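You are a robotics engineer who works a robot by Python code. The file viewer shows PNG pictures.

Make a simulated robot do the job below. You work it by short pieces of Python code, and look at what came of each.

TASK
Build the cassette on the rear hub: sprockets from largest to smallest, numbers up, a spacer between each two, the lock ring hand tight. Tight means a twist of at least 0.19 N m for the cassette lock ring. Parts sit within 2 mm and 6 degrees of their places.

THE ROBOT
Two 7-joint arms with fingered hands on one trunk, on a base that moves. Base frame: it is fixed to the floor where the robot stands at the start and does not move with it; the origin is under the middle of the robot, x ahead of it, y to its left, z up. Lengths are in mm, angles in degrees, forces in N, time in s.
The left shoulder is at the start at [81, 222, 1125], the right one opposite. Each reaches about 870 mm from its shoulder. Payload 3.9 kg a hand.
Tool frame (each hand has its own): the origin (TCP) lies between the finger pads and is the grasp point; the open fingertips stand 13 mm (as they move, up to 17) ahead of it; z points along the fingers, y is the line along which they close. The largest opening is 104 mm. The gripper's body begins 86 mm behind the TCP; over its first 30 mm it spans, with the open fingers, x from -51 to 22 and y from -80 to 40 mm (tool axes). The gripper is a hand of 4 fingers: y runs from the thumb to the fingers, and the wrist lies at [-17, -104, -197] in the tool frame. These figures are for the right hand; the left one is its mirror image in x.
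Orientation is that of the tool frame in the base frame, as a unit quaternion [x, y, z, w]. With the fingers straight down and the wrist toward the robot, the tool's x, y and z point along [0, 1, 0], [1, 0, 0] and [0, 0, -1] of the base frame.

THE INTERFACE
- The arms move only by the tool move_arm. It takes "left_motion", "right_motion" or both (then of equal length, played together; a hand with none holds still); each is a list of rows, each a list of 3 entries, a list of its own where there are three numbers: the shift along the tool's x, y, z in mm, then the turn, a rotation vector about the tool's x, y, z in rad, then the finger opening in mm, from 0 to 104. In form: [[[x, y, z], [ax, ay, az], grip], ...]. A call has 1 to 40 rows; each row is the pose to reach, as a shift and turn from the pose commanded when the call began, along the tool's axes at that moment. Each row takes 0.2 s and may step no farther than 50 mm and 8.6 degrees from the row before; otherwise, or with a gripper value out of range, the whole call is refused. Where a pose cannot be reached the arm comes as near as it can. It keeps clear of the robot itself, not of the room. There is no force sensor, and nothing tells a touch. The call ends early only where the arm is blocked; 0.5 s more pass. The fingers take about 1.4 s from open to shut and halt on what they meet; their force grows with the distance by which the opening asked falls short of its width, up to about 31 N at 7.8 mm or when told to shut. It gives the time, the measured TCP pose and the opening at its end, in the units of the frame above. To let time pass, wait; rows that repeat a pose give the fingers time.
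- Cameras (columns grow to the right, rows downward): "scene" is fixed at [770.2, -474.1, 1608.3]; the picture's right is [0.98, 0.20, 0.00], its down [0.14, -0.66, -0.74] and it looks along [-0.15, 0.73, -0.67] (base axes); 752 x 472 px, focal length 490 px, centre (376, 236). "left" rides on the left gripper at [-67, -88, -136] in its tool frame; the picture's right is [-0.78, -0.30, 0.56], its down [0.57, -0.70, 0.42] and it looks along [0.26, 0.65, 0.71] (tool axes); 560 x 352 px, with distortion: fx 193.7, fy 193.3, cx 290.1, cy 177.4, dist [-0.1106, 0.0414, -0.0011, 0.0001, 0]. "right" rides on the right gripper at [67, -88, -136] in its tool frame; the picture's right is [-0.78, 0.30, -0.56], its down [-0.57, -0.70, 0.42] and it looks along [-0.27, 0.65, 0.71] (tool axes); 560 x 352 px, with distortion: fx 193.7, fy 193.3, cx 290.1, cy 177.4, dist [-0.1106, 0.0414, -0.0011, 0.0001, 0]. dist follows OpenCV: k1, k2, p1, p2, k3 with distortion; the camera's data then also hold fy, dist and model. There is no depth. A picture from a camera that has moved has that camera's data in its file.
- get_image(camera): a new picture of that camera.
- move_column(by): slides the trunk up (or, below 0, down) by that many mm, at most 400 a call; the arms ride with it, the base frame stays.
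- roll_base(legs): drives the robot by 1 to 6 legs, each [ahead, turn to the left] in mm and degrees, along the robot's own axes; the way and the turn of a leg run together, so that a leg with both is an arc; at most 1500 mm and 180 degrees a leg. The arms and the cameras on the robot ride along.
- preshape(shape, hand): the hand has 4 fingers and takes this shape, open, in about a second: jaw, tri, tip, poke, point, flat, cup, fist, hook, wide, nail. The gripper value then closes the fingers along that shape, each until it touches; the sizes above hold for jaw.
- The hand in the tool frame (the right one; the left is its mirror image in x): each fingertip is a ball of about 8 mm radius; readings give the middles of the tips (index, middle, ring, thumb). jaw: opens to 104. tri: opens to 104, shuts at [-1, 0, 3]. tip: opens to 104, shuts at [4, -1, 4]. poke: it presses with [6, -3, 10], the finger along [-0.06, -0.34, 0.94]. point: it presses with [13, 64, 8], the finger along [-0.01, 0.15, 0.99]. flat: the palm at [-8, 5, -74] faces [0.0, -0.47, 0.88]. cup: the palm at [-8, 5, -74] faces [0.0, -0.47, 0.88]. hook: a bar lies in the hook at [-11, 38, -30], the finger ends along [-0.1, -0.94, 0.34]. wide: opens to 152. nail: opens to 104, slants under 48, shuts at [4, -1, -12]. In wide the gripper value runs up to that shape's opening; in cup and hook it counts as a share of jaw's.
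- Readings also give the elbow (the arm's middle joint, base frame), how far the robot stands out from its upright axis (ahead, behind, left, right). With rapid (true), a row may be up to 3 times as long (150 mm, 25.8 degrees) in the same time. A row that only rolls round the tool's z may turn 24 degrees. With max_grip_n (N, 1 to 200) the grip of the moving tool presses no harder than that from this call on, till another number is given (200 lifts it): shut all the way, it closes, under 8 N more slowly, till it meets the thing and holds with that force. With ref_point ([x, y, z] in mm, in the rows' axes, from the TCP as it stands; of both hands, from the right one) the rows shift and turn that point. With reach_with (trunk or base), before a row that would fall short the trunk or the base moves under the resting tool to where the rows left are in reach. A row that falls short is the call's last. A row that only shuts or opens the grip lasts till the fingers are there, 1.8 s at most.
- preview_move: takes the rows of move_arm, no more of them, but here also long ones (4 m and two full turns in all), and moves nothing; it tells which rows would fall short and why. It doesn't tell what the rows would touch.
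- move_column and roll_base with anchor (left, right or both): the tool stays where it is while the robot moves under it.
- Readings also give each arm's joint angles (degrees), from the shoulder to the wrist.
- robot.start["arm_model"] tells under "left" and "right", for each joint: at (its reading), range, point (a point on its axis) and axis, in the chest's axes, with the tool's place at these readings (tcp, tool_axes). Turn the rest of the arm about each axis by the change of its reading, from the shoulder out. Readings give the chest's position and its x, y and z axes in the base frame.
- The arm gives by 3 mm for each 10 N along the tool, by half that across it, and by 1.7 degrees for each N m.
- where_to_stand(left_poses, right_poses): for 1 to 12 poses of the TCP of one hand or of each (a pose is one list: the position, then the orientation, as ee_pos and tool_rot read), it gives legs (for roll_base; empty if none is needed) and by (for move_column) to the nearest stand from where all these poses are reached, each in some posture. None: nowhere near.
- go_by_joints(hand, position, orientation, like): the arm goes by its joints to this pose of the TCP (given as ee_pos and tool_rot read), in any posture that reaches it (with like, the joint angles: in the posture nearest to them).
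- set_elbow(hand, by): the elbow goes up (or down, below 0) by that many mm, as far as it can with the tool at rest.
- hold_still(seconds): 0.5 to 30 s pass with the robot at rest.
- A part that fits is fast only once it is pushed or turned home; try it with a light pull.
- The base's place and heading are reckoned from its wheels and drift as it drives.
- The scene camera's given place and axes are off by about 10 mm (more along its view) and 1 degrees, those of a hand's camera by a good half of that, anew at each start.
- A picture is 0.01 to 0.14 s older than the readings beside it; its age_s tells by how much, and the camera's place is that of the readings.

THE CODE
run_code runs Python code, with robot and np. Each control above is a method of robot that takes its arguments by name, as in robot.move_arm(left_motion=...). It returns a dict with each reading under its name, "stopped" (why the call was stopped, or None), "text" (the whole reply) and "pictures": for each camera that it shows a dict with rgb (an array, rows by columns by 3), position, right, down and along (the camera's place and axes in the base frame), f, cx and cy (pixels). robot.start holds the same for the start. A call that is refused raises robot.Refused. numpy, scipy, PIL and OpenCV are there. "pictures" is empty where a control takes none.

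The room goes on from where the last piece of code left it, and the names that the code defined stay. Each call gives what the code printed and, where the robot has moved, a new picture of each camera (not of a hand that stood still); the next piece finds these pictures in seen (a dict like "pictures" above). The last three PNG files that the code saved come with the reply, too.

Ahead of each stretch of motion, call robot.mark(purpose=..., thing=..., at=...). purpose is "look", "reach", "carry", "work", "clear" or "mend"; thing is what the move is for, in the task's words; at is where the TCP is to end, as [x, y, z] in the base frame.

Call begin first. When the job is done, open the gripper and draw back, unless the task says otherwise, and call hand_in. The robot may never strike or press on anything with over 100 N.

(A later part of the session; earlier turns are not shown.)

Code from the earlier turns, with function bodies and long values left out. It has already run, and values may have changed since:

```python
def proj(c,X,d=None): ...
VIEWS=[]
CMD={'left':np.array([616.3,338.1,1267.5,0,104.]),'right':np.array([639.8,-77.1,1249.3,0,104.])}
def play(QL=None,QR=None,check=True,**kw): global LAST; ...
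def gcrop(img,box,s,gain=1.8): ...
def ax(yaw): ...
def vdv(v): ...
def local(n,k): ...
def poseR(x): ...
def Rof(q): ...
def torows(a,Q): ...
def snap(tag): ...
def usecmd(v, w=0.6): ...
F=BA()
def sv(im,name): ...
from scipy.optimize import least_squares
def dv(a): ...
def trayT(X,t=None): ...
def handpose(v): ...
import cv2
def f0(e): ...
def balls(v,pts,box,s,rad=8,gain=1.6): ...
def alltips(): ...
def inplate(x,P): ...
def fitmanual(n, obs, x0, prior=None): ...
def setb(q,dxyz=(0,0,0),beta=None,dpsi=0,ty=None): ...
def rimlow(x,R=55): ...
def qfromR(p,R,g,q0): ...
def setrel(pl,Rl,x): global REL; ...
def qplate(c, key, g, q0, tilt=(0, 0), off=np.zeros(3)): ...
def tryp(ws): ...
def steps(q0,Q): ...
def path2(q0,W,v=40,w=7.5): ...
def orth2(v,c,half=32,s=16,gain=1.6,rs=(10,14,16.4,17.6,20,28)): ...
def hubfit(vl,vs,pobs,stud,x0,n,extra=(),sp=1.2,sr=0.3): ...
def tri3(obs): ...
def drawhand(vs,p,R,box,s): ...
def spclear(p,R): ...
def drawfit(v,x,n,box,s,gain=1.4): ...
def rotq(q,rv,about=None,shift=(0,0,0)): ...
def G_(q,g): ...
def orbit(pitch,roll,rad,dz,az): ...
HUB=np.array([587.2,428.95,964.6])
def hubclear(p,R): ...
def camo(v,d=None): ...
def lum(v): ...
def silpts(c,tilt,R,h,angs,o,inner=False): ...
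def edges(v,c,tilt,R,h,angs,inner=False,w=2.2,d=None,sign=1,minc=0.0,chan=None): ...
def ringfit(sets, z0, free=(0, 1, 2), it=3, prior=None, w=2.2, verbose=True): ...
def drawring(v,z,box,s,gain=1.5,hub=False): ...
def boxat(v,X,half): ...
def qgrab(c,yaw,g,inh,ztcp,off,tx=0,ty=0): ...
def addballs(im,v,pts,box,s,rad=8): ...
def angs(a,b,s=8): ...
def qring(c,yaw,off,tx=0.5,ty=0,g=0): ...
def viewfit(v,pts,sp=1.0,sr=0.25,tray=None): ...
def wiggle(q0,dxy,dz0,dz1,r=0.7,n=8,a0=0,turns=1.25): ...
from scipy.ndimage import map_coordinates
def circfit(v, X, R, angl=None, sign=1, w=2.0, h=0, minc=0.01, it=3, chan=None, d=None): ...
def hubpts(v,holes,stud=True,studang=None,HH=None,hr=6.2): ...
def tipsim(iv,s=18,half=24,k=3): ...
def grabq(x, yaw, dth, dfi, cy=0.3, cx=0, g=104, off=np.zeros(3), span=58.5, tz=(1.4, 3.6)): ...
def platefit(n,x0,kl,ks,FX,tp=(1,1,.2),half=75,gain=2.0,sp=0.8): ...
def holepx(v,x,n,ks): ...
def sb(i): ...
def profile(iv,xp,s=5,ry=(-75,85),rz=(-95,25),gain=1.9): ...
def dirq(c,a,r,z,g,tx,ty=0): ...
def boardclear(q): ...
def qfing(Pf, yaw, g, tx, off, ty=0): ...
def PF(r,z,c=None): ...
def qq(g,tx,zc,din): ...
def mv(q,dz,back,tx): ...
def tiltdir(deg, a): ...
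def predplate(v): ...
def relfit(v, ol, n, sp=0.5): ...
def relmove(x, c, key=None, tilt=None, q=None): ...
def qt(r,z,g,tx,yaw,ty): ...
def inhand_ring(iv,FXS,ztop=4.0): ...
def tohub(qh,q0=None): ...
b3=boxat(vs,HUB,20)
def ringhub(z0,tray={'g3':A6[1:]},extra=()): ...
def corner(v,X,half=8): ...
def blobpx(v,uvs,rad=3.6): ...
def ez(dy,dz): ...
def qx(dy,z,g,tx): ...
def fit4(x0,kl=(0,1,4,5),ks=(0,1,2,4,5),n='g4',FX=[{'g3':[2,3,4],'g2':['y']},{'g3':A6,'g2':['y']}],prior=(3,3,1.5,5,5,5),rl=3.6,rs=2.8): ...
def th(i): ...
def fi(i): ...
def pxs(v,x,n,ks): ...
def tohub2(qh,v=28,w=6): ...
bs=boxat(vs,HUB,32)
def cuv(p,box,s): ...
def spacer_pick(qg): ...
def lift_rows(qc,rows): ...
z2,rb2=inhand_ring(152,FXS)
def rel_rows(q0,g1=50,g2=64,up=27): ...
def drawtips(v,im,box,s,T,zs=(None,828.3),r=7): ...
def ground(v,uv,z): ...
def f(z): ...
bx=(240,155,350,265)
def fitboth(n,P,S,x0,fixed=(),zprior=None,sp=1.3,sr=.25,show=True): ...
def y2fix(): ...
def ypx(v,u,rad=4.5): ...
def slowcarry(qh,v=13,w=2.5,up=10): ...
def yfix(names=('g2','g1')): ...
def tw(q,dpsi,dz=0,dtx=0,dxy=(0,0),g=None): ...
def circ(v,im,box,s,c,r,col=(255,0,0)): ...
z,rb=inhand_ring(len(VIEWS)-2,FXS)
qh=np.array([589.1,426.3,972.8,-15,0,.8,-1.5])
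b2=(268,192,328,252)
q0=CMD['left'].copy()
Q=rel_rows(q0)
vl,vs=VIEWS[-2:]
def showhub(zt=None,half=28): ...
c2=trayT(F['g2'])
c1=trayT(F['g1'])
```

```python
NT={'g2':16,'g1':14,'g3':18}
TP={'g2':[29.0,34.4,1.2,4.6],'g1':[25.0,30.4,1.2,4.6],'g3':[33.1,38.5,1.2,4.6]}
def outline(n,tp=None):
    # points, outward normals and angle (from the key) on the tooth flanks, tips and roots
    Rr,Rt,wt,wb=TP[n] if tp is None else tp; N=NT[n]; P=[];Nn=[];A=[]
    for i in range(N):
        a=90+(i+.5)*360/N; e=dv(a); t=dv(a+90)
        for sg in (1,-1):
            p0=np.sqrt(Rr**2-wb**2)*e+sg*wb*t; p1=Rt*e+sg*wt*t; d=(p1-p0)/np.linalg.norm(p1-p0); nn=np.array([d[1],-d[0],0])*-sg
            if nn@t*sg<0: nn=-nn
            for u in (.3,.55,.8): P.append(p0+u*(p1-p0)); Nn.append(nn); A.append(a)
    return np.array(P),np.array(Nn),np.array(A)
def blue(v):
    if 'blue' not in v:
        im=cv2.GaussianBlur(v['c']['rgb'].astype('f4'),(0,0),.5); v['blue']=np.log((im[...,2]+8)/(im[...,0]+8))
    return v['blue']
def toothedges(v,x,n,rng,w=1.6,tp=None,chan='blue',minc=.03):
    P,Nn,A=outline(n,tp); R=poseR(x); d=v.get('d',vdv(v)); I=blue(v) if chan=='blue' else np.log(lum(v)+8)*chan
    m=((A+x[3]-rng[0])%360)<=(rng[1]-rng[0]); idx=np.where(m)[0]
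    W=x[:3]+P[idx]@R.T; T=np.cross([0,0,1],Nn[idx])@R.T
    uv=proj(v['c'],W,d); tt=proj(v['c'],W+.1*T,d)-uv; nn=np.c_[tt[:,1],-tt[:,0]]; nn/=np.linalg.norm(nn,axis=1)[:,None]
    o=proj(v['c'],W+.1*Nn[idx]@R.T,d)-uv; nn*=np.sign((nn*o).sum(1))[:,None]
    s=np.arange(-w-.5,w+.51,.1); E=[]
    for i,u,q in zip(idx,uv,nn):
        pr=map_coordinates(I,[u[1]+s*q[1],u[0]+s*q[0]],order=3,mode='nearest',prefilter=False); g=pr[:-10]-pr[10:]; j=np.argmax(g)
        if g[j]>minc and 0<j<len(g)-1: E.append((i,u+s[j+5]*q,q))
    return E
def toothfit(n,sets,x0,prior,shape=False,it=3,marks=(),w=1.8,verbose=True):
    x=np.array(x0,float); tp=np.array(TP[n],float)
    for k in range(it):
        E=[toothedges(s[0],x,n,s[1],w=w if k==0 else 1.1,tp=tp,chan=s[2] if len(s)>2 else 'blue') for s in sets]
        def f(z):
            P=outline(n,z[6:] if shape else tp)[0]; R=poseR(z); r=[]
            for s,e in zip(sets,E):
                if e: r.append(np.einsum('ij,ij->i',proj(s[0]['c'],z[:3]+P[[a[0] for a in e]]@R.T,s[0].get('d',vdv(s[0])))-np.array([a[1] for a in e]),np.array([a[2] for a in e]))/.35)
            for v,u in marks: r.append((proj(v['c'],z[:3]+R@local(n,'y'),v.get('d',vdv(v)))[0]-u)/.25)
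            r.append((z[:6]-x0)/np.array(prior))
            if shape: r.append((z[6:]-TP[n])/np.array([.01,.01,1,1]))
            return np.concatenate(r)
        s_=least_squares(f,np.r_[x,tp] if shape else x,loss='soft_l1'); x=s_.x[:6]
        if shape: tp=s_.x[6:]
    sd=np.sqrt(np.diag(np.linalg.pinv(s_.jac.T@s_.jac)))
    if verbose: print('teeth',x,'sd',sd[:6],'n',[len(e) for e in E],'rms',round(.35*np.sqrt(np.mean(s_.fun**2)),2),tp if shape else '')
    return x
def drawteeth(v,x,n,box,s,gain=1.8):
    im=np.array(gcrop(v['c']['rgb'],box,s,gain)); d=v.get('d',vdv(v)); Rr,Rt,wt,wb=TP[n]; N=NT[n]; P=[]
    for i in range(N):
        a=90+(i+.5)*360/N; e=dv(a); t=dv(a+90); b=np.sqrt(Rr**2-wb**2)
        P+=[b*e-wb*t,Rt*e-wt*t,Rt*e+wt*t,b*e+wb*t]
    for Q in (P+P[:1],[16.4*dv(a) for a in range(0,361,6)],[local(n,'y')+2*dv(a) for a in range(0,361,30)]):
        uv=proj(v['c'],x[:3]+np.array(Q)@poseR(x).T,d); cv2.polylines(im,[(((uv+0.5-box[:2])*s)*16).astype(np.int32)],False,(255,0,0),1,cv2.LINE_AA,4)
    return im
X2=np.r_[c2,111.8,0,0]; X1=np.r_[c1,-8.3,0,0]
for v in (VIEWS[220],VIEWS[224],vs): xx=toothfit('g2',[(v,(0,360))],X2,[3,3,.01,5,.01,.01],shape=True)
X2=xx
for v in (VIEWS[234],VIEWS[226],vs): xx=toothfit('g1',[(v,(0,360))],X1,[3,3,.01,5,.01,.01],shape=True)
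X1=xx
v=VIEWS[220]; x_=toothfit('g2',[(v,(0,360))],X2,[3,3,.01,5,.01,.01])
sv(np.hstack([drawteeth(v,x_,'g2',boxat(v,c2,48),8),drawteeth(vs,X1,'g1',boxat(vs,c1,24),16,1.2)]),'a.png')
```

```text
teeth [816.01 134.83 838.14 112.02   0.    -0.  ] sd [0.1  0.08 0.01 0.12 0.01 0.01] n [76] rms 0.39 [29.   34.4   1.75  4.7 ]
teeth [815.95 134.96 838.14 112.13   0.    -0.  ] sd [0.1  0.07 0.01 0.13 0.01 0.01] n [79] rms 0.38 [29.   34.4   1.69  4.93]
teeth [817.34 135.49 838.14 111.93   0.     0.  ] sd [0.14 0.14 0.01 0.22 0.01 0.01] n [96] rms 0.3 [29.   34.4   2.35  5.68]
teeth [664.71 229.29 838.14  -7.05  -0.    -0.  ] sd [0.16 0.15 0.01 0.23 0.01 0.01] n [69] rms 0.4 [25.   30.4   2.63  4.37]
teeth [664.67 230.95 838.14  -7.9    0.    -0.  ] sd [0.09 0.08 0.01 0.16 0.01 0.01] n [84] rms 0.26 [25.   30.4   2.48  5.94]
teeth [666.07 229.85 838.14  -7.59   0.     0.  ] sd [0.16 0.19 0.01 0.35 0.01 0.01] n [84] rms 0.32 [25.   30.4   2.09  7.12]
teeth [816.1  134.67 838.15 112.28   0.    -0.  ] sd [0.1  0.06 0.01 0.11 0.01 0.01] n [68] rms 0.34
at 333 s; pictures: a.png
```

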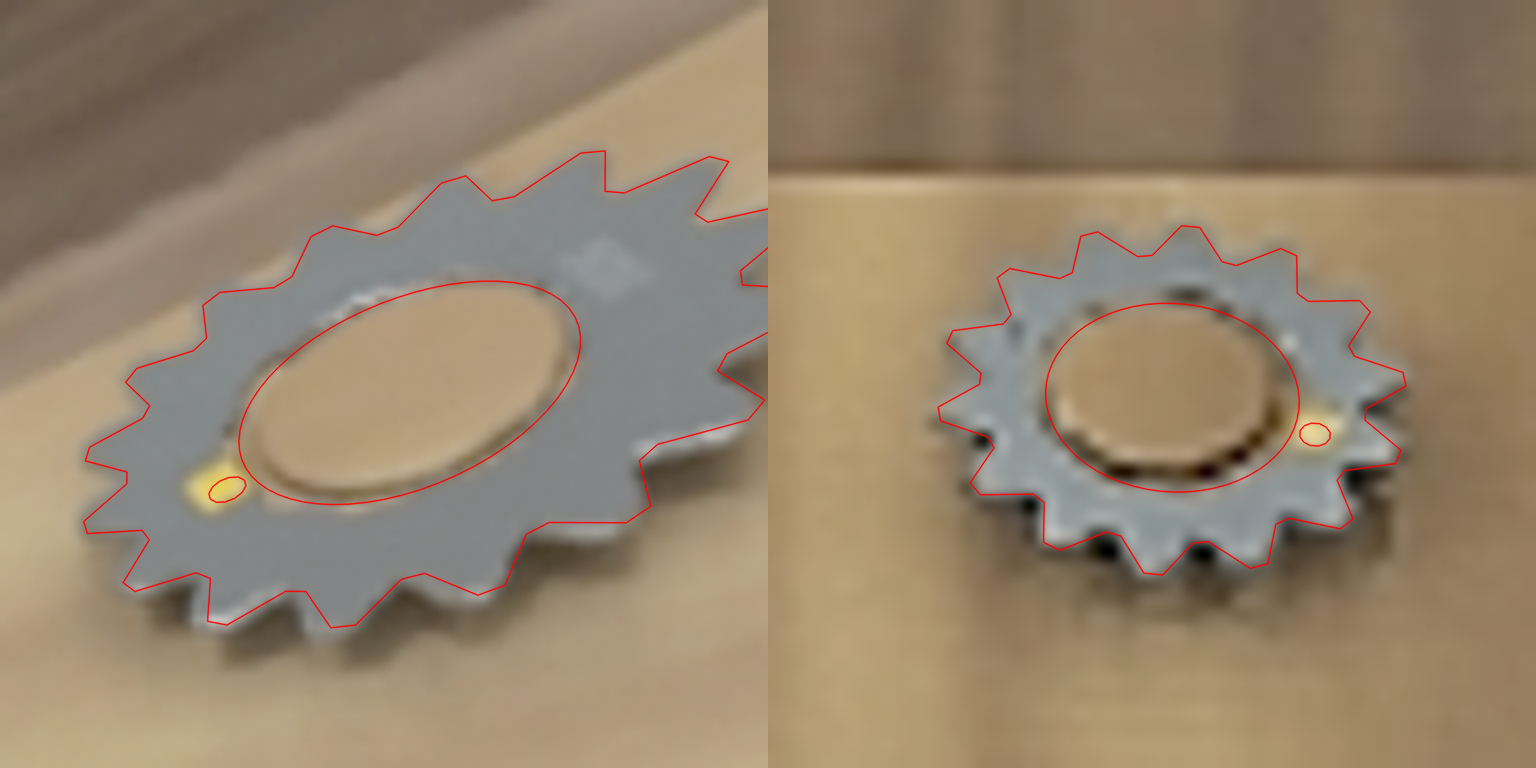

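```python
for n in ('g2','g1'): TP[n][2:]=(1.9,5.2)
X2=np.r_[817.0,135.2,838.14,112.0,0,0]
off=np.array([-0.6,0.3,0.3])
qg=qgrab(X2,-23.0,72,(0.2,2.5),841.6,off,tx=0.2); qh=setb(qg,(0,0,14)); print(qg)
q0=CMD['left']; D=qh-q0
a=q0+D*np.r_[.12,.28,1,.28,.28,.28,.28]; a[2]=985; b=q0+D*np.r_[.5,.68,1,.68,.68,.68,.68]; b[2]=922; c=q0+D*0.96; c[2]=qh[2]+16
Q=path2(q0,[a,b,c,qh]); print(len(Q),[int(boardclear(q)) for q in Q],boardclear(qg))
robot.mark(purpose='reach',thing='fifth sprocket',at=[float(v) for v in qg[:3]])
assert min(boardclear(q) for q in Q)>25
play(Q,max_grip_n=5)
snap('g2 hover'); vl,vs=VIEWS[-2:]; usecmd(vl,.6)
bx=(245,160,345,260)
sv(np.hstack([drawteeth(vl,X2,'g2',bx,8),drawteeth(vs,X2,'g2',boxat(vs,X2[:3],40),10,1.3)]),'a.png')
```

```text
[815.22 135.69 841.3  -23.    72.     0.2    0.  ]
12 [124, 122, 116, 105, 92, 79, 67, 44, 23, 17, 28, 27] 31
Traceback (most recent call last):
  File "code267", line 9, in <module>
    assert min(boardclear(q) for q in Q)>25
           ^^^^^^^^^^^^^^^^^^^^^^^^^^^^^^^^
AssertionError
at 333 s; pictures: none, as the robot has not moved
```

```python
for ps in (-68,-45.5,-23,-0.5,22):
    q=qgrab(X2,ps,72,(0.2,2.5),841.6,off,tx=0.2); print(ps,[boardclear(setb(q,(dx,0,dz))) for dx,dz in ((0,0),(0,14),(0,30),(-30,30),(-60,40))])
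```

```text
-68 [-15, -15, -14, 15, 44]
-45.5 [15, 9, 6, 31, 44]
-23 [31, 27, 24, 33, 46]
-0.5 [43, 39, 25, 37, 53]
22 [48, 43, 28, 45, 61]
at 333 s; pictures: none, as the robot has not moved
```

```python
qg=qgrab(X2,-0.5,72,(0.2,2.5),841.6,np.array([-0.3,-0.6,0.3]),tx=0.2); qh=setb(qg,(0,0,14)); print(qg)
q0=CMD['left']; D=qh-q0
def wp(x,y,z,u): q=q0+D*u; q[:3]=(x,y,z); return q
Q=path2(q0,[wp(612,350,985,.25),wp(680,215,925,.6),wp(770,148,872,.9),qh]); print(len(Q),[int(boardclear(q)) for q in Q])
qp=np.array([586,427,967,63.9,0,0,0.])
Qt=np.vstack([Q,path2(qh,[np.r_[650,250,880,40,0,0,0],np.r_[600,380,978,58,0,0,0],qp])])
print(robot.preview_move(left_motion=torows(q0,Qt))['text'])
```

```text
[814.8  135.62 841.3   -0.5   72.     0.2    0.  ]
13 [124, 122, 118, 112, 105, 98, 90, 82, 69, 53, 42, 39, 39]
every row is in reach
left fingertips at the last pose, as now bent (base frame): [[613.0, 459.0, 963.0], [594.0, 468.0, 963.0], [556.0, 434.0, 1021.0], [568.0, 390.0, 964.0]]
at 333 s; pictures: scene
```

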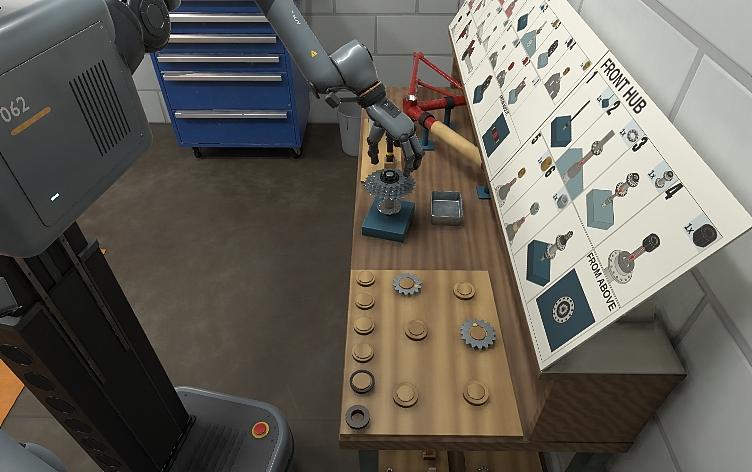

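```python
robot.mark(purpose='reach',thing='fifth sprocket',at=[float(v) for v in qg[:3]])
play(Q,max_grip_n=5)
snap('g2 hover'); vl,vs=VIEWS[-2:]; usecmd(vl,.6)
bx=(245,160,345,260)
sv(np.hstack([drawteeth(vl,X2,'g2',bx,8),drawteeth(vs,X2,'g2',boxat(vs,X2[:3],40),10,1.3)]),'a.png')
```

```text
t 336.4 stopped None cmd [814.8  135.62 855.3   -0.5   72.     0.2    0.  ] d [-1.5  -1.02 -0.7 ] yaw -0.81 tilt [-0.16  0.16] grip 73.5
views 244 245 cam-cmd [-0.35 -0.18  0.89] rot err [-0.03  0.13  0.33] tips [[-11.5, 42.7, 3.9], [11.0, 43.0, 3.6], [29.3, -6.6, -53.7], [-0.2, -45.3, 3.0]]
at 336 s; pictures: scene, left, a.png
```

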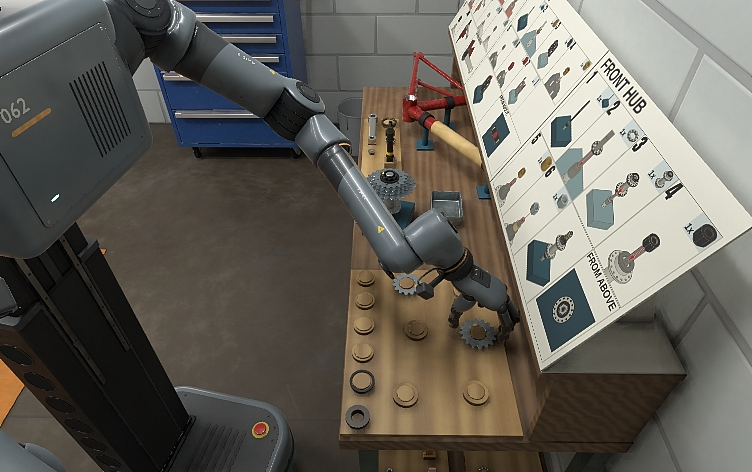

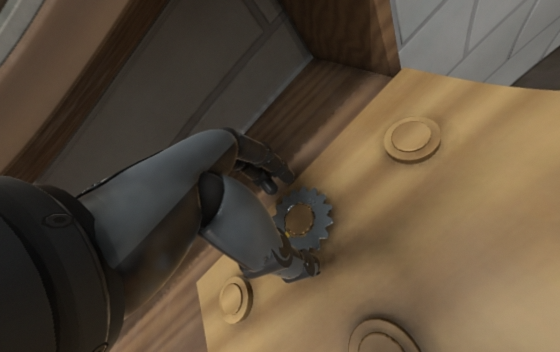

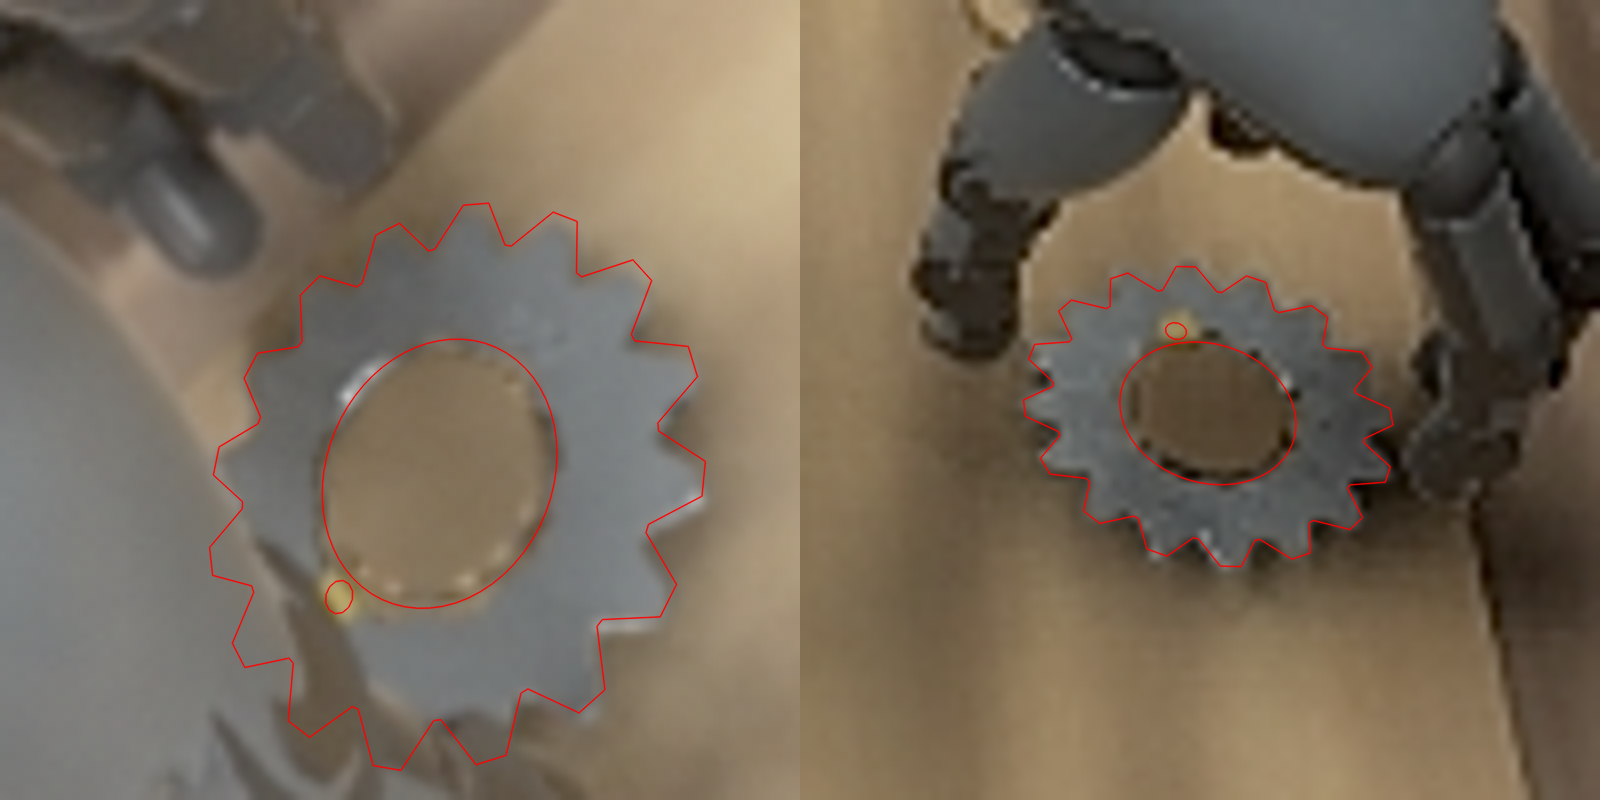

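```python
def tfit(n,sets,x0,prior,**kw):
    x=np.array(x0,float); x[2]-=0.9; x=toothfit(n,sets,x,prior,**kw); x[2]+=0.9; return x
xs=tfit('g2',[(vs,(0,360))],X2,[3,3,.01,5,.01,.01])
xl=tfit('g2',[(vl,(-150,70))],X2,[3,3,.01,5,.01,.01])
pl,Rl=handpose(vl); print('in hand',Rl.T@(xl[:3]-pl),'normal',np.degrees(Rl.T[:2,2]),'key rel',xl[3]-np.degrees(np.arctan2(Rl[1,1],Rl[0,1])), 'pl-cmd',pl-CMD['left'][:3])
xl2=tfit('g2',[(vl,(-150,70))],X2,[3,3,3,5,.3,.3]); print('in hand',Rl.T@(xl2[:3]-pl))
```

```text
teeth [817.21 135.96 837.24 111.68   0.     0.  ] sd [0.14 0.15 0.01 0.23 0.01 0.01] n [96] rms 0.36 
teeth [816.43 136.16 837.24 112.12  -0.    -0.  ] sd [0.16 0.1  0.01 0.21 0.01 0.01] n [57] rms 0.46 
in hand [ 0.95  2.76 16.83] normal [ 0.13 -0.17] key rel 112.9439162683447 pl-cmd [-1.09 -0.42 -0.32]
teeth [814.8  135.29 839.92 112.16  -0.09  -0.33] sd [0.45 0.26 0.78 0.22 0.29 0.45] n [54] rms 0.32 
in hand [ 0.07  1.13 14.15]
at 336 s; pictures: none, as the robot has not moved
```

```python
q0=CMD['left'].copy(); xh,yh=ax(q0[3])
qg=setb(q0,xh*0.6+yh*0.3); qg[2]=841.1; qg[3]=-0.2
Q=[q0+(qg-q0)*u for u in (0.3,0.7,0.95,1,1)]
qc=qg.copy(); qc[4]=0
play(np.array(Q+[qc,qc]),max_grip_n=4.5)
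snap('g2 closed'); vl,vs=VIEWS[-2:]; usecmd(vl,.6)
xs=tfit('g2',[(vs,(80,290))],X2,[3,3,.01,5,.01,.01])
xl=tfit('g2',[(vl,(-150,-30))],X2,[3,3,.01,5,.01,.01],w=2.5)
pl,Rl=handpose(vl); print('in hand',Rl.T@(xl[:3]-pl),'normal',np.degrees(Rl.T[:2,2]),'key rel',xl[3]-np.degrees(np.arctan2(Rl[1,1],Rl[0,1])), 'pl-cmd',pl-CMD['left'][:3])
bxs=boxat(vs,X2[:3],40)
sv(np.hstack([drawteeth(vl,xl,'g2',bx,8,2.2),drawteeth(vs,xs,'g2',bxs,10,1.3)]),'a.png')
```

```text
t 338.8 stopped None cmd [815.1  136.22 841.1   -0.2    0.     0.2    0.  ] d [0.5  0.68 1.  ] yaw -0.32 tilt [-0.08  0.08] grip 61.9
views 246 247 cam-cmd [-0.39  0.04  0.98] rot err [-0.05  0.18  0.3 ] tips [[-10.6, 38.1, 4.1], [11.1, 37.1, 3.3], [30.4, -6.6, -57.4], [0.6, -41.2, 3.3]]
teeth [816.76 135.61 837.24 111.31   0.     0.  ] sd [0.16 0.25 0.01 0.35 0.01 0.01] n [54] rms 0.3 
teeth [815.28 135.49 837.24 112.67  -0.    -0.  ] sd [0.24 0.12 0.01 0.36 0.01 0.01] n [32] rms 0.35 
in hand [-0.7   0.89  2.99] normal [ 0.18 -0.15] key rel 113.16240379023706 pl-cmd [-0.7  -0.03  0.04]
at 339 s; pictures: scene, left, a.png
```

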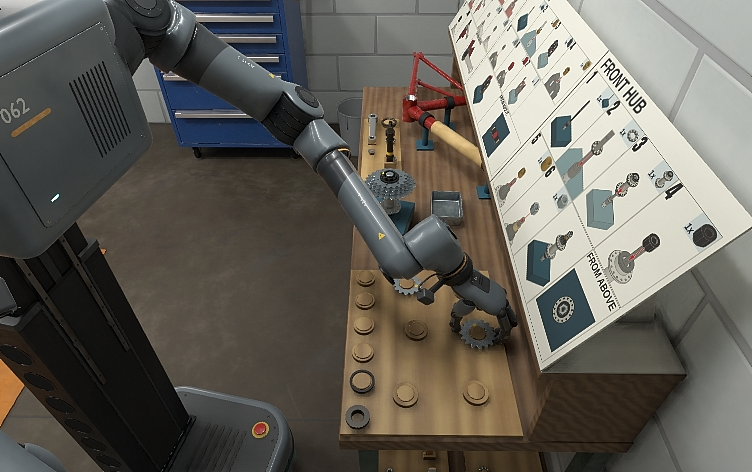

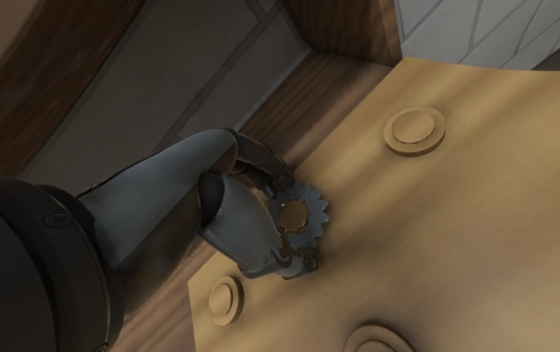

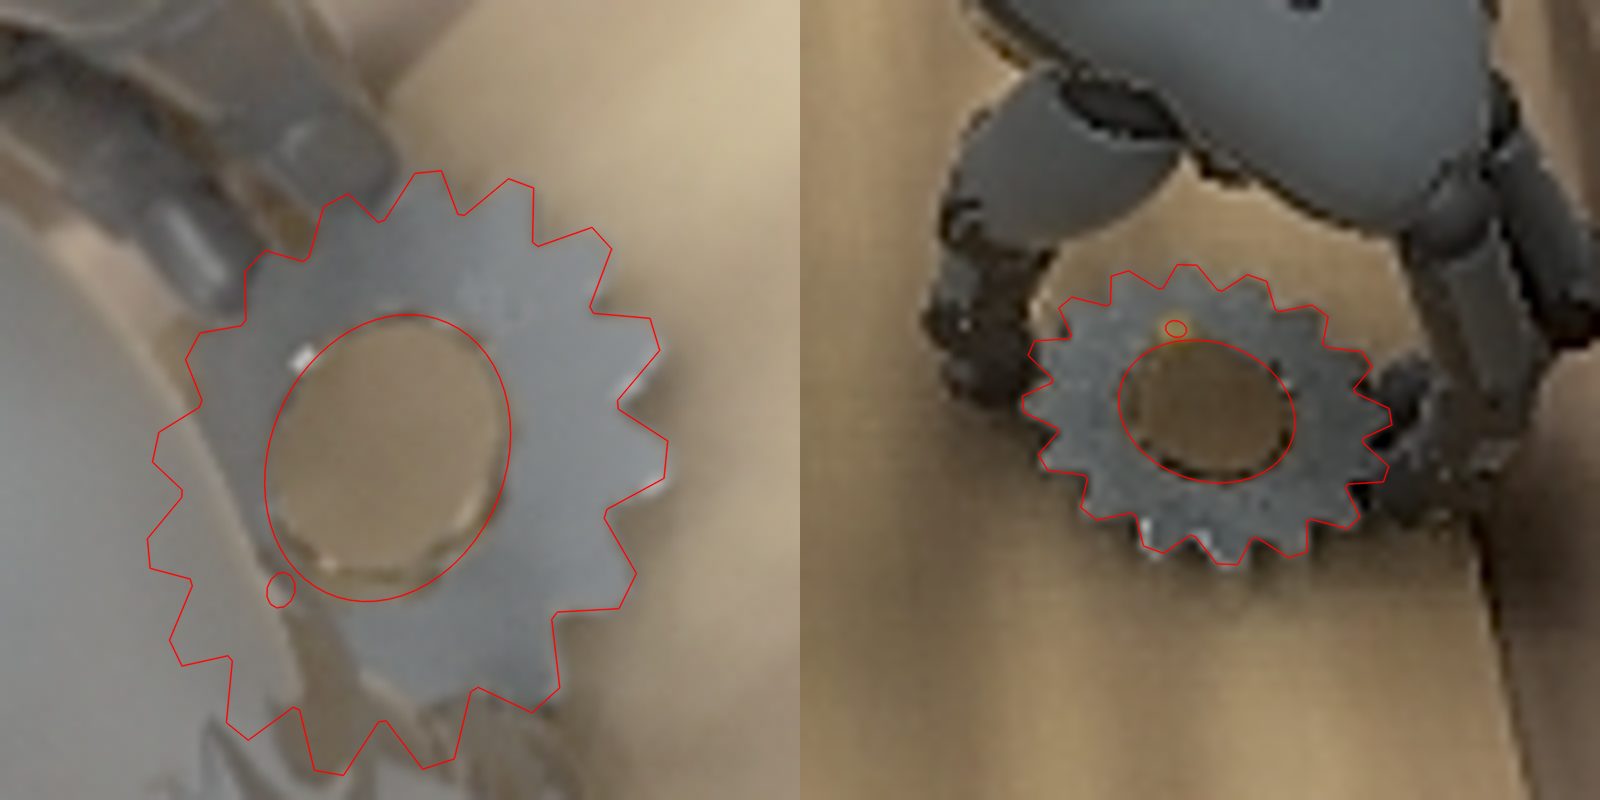

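```python
v2c=vl; x2c=xl.copy()
robot.mark(purpose='carry',thing='fifth sprocket',at=[586.0,427.0,967.0])
play(lift_rows(qc,[(.6,.3),(1.0,.8),(1.0,1.6),(1.0,3),(1.0,5)]),max_grip_n=4.5)
snap('g2 test'); vl,vs=VIEWS[-2:]; usecmd(vl,.6)
def slipcheck(n,vref,xref,rng=(-150,-30),v=None,prior=(.7,.7,1.5,1.5,4,4)):
    # pose of the held sprocket in the reference view's frame, from the new picture
    v=vl if v is None else v
    w=dict(cam='left',c=dict(vref['c']),d=vref.get('d',vdv(vref))); w['c']['rgb']=v['c']['rgb']
    x=tfit(n,[(w,rng)],xref,list(prior),w=2.2); p_,R_=handpose(vref)
    print(' shift in hand',R_.T@(x[:3]-xref[:3]),'rot',x[3:]-xref[3:]); return x,w
xt,w_=slipcheck('g2',v2c,x2c)
sv(np.hstack([drawteeth(w_,x2c,'g2',bx,8,2.2),drawteeth(vs,xs,'g2',bxs,10,1.3)]),'a.png')
```

```text
t 340.1 stopped None cmd [816.1  136.22 846.1   -0.2    0.     0.2    0.  ] d [-0.4  -0.22 -1.8 ] yaw -0.32 tilt [-0.16  0.16] grip 61.3
views 248 249 cam-cmd [-0.95 -0.39  0.12] rot err [0.03 0.14 0.13] tips [[-10.6, 38.1, 4.1], [11.0, 35.9, 4.1], [30.1, -5.5, -62.0], [0.6, -41.2, 3.3]]
teeth [814.4  134.8  837.26 113.11  -2.1   -1.78] sd [0.6  0.28 1.11 0.44 1.53 0.91] n [36] rms 0.34 
 shift in hand [-0.7  -0.88 -0.01] rot [ 0.44 -2.1  -1.78]
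at 340 s; pictures: scene, left, a.png
```

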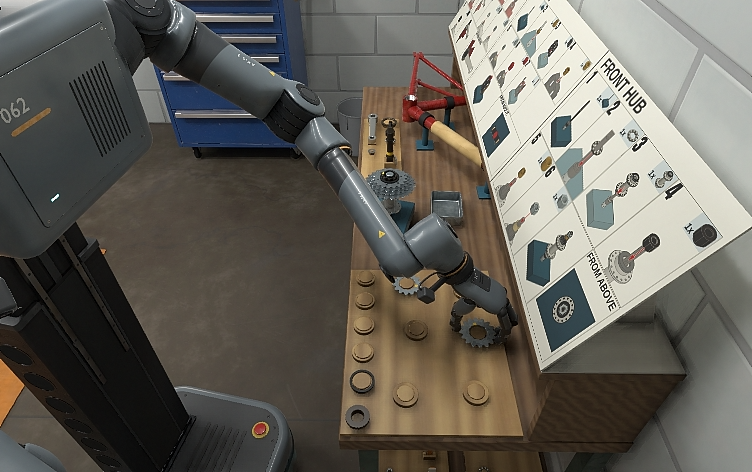

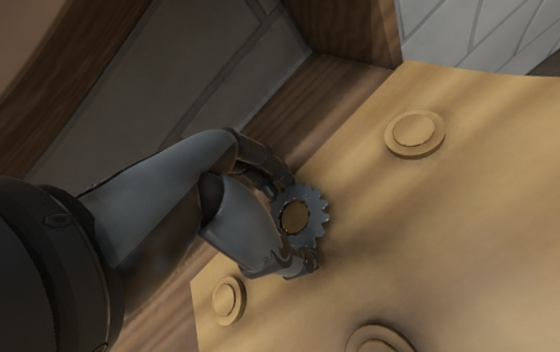

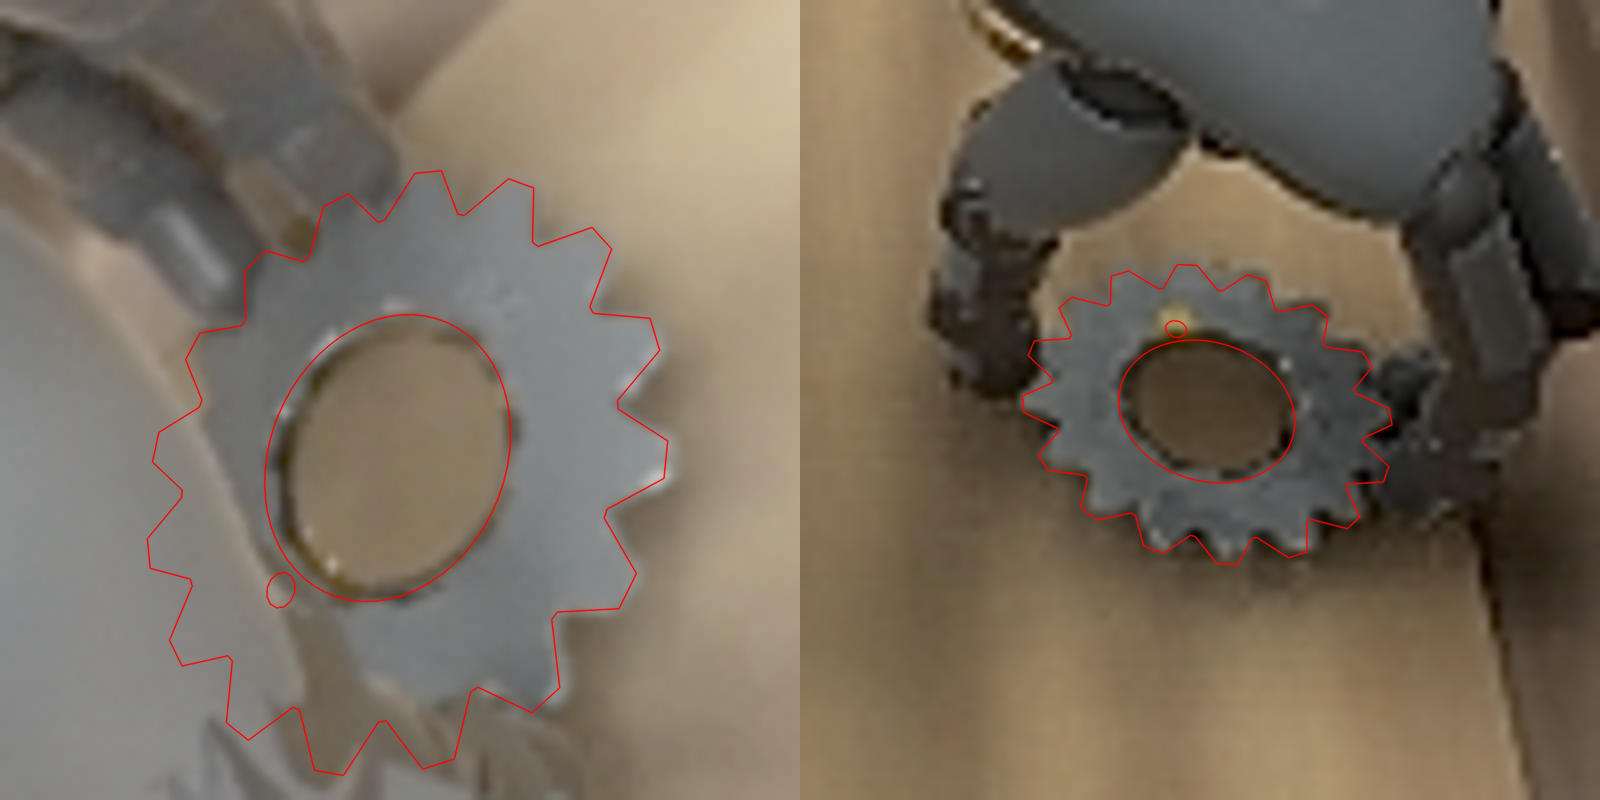

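```python
def toothshift(n,vref,xref,v,angl):
    # image shift of single teeth between two hand pictures (from the flank edges)
    w=dict(cam='left',c=dict(vref['c']),d=vref.get('d',vdv(vref))); w['c']['rgb']=v['c']['rgb']; xm=xref.copy(); xm[2]-=.9; out=[]
    A=outline(n)[2]
    E0={e[0]:e for e in toothedges(vref,xm,n,angl,w=2)}; E1={e[0]:e for e in toothedges(w,xm,n,angl,w=2)}
    for a in np.unique(A):
        I=[i for i in E0 if i in E1 and A[i]==a]
        if len(I)>=5:
            M_=np.array([E0[i][2] for i in I]); b=np.array([(E1[i][1]-E0[i][1])@E0[i][2] for i in I])
            out.append((int((a+xref[3]+180)%360-180),np.round(np.linalg.lstsq(M_,b,rcond=None)[0],2).tolist()))
    return out
print(toothshift('g2',v2c,x2c,vl,(-150,-20)))
v2t=vl
q0=CMD['left'].copy()
qm=np.array([700,205,868,25,0,0.2,0])
a=setb(q0,(-1,0.5,12)); b=q0+(qm-q0)*0.25; b[2]=866
Q=path2(q0,[a,b,qm],v=12,w=2.6); print(len(Q),min(boardclear(q) for q in Q))
play(Q,max_grip_n=4.5)
snap('g2 mid'); vl,vs=VIEWS[-2:]; usecmd(vl,.6)
print(toothshift('g2',v2c,x2c,vl,(-150,-20)))
sv(np.hstack([np.array(gcrop(v['c']['rgb'],bx,8,2.2)) for v in (v2t,vl)]),'a.png')
```

```text
[(-146, [1.12, 0.21]), (-123, [0.38, -0.47]), (-101, [0.07, -0.4]), (-78, [0.3, -0.42]), (-56, [0.07, -0.1]), (-33, [0.15, 1.06])]
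15 35
t 343.5 stopped None cmd [700.  205.  868.   25.    0.    0.2   0. ] d [ 0.1  0.9 -1.2] yaw 25.07 tilt [-0.22 -0.13] grip 61.2
views 250 251 cam-cmd [-1.65 -0.33  1.64] rot err [ 0.04  0.1  -0.1 ] tips [[-10.4, 36.4, 3.8], [11.0, 35.9, 4.1], [29.9, -4.6, -62.3], [1.0, -41.1, 3.2]]
[(-146, [0.13, -0.17]), (-123, [0.46, -0.06]), (-101, [0.13, 0.31]), (-78, [0.96, 0.3]), (-56, [0.56, 0.1]), (-33, [0.15, -0.17])]
at 343 s; pictures: scene, left, a.png
```

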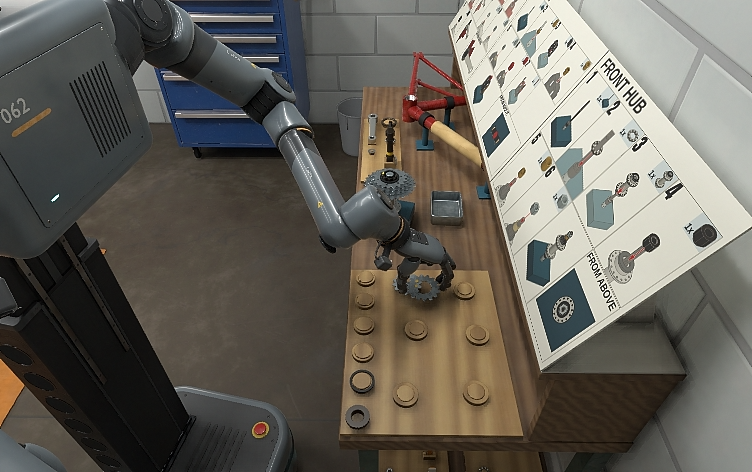

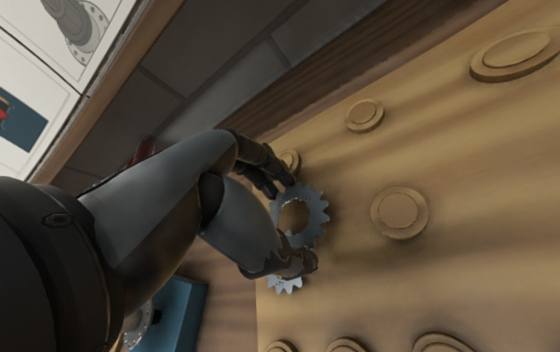

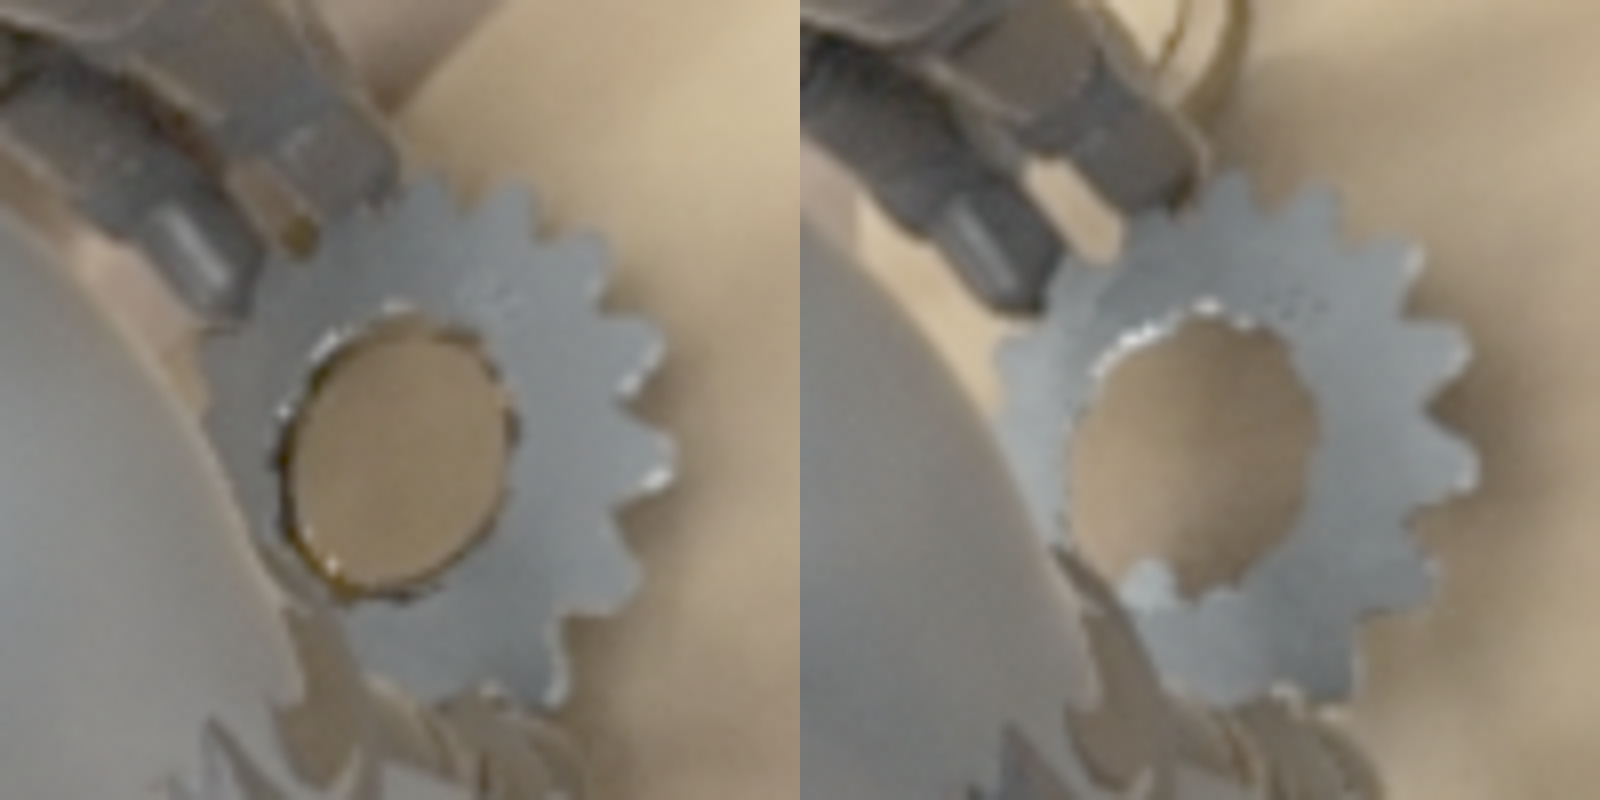

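```python
p_,R_=handpose(v2c); x2=np.r_[p_+R_@np.array([-0.3,1.2,3.6]),112.4,0,0]; setrel(p_,R_,x2)
xp=predplate(vl); print(xp)
xs=tfit('g2',[(vs,(-110,10))],xp,[2,2,.5,3,1,1],w=2)
xl=tfit('g2',[(vl,(xp[3]-112-150,xp[3]-112+60))],xp,[2,2,.3,3,1,1])
pl,Rl=handpose(vl); print(Rl.T@(xl[:3]-pl),np.degrees((Rl.T@poseR(xl))[:2,2]),xl[3]-xp[3])
sv(np.hstack([drawteeth(vl,xl,'g2',bx,8,2.2),drawteeth(vs,xs,'g2',boxat(vs,xs[:3],40),10,1.3)]),'a.png')
```

```text
[700.17 205.17 864.12 138.    -0.11   0.05]
teeth [702.6  204.89 863.27 135.24   3.23  -0.99] sd [0.67 1.28 0.5  1.47 2.92 1.5 ] n [30] rms 0.38 
teeth [700.07 204.37 863.23 138.01   0.52  -1.3 ] sd [0.17 0.22 0.29 0.22 0.48 0.69] n [51] rms 0.47 
[-0.98  0.78  3.59] [ 0.18 -1.64] 0.01157526916742313
at 343 s; pictures: a.png
```

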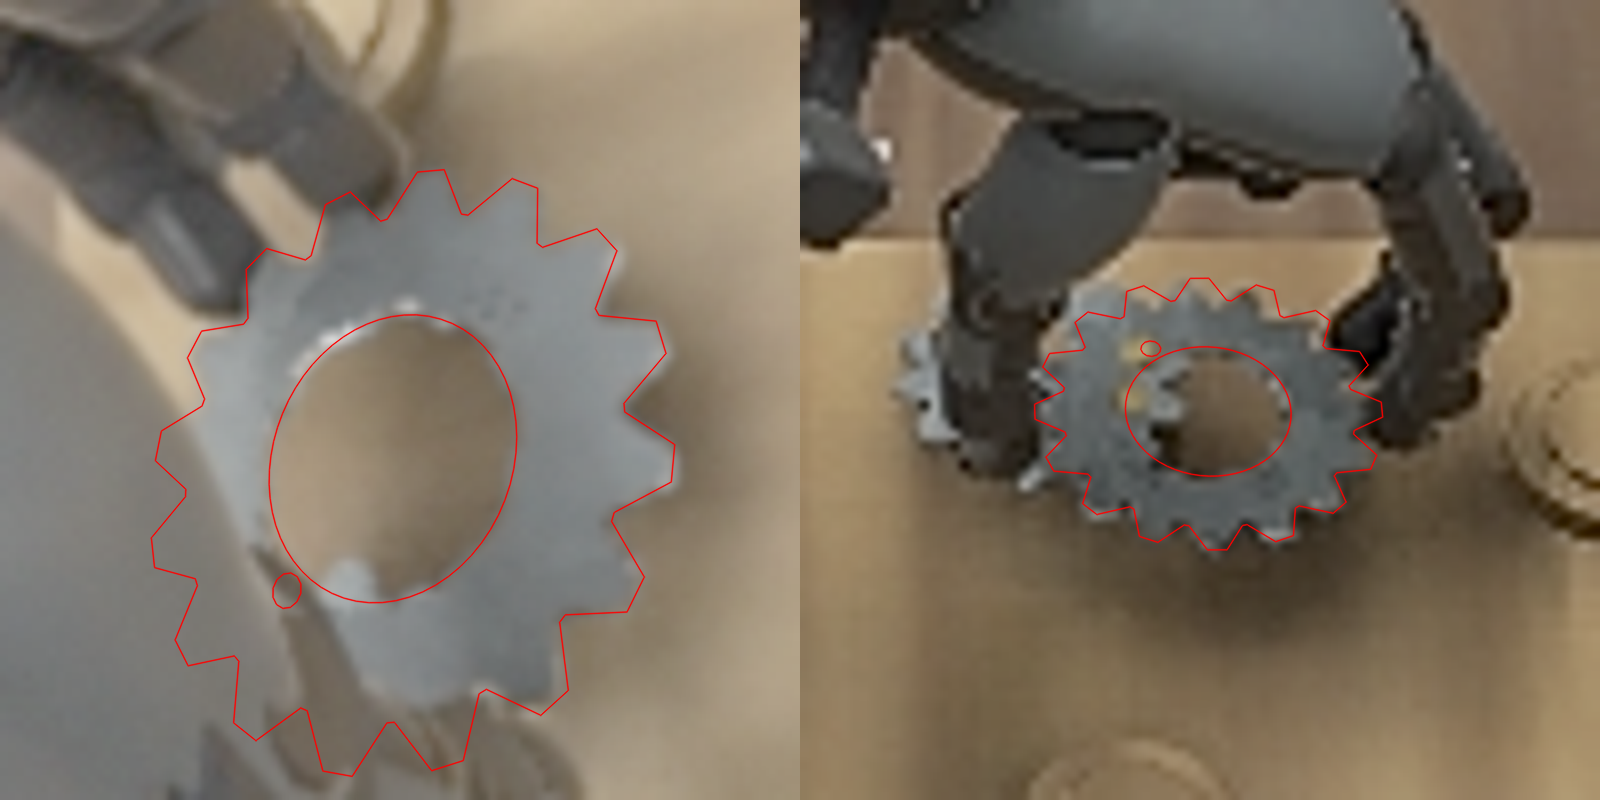

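```python
xh_=xl.copy(); xh_[4:6]*=.6; xh_[:3]=(xl[:3]*2+xp[:3])/3; setrel(pl,Rl,xh_); v2m,x2m=vl,xl.copy()
off=np.array([0.9,-1.8,0.3])
qh=qplate(np.r_[HUB[:2],969.3],176.6,0,np.r_[0,0,0,64,0,0,0],off=off); print(qh)
q0=CMD['left']; D=qh-q0; L=np.linalg.norm(D[:2])
a=q0+D*0.12; a[2]=880; b=q0+D*(1-125/L); b[2]=938; c=q0+D*(1-66/L); c[2]=qh[2]+9; d=q0+D*(1-10/L); d[2]=qh[2]+10
Q=path2(q0,[a,b,c,d,qh],v=12.5,w=2.6); print(len(Q)); print(np.round(Q[::2,:4]))
play(Q,max_grip_n=4.5)
snap('g2 hub hover'); vl,vs=VIEWS[-2:]; usecmd(vl,.6)
sv(np.hstack([np.array(gcrop(vl['c']['rgb'],bx,8.8,1.8)),np.array(gcrop(vs['c']['rgb'],bs,13.75,1.4))]),'a.png')
```

```text
[585.25 430.32 972.61  63.69   0.     1.08   0.15]
26
[[698. 209. 870.  26.]
 [689. 227. 877.  29.]
 [679. 246. 888.  32.]
 [669. 265. 899.  35.]
 [660. 283. 912.  38.]
 [651. 301. 925.  42.]
 [642. 319. 938.  45.]
 [634. 335. 954.  47.]
 [626. 351. 971.  50.]
 [616. 369. 981.  53.]
 [605. 391. 982.  57.]
 [594. 412. 983.  61.]
 [586. 428. 976.  63.]]
t 349.1 stopped None cmd [585.25 430.32 972.61  63.69   0.     1.08   0.15] d [-1.65  0.98 -0.91] yaw 63.65 tilt [-0.43 -0.84] grip 60.4
views 252 253 cam-cmd [-0.83 -2.29  0.36] rot err [-0.07 -0.14  0.04] tips [[-9.6, 37.7, 4.3], [10.9, 36.3, 2.5], [29.9, -4.6, -62.3], [0.2, -41.4, 2.9]]
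at 349 s; pictures: scene, left, a.png
```

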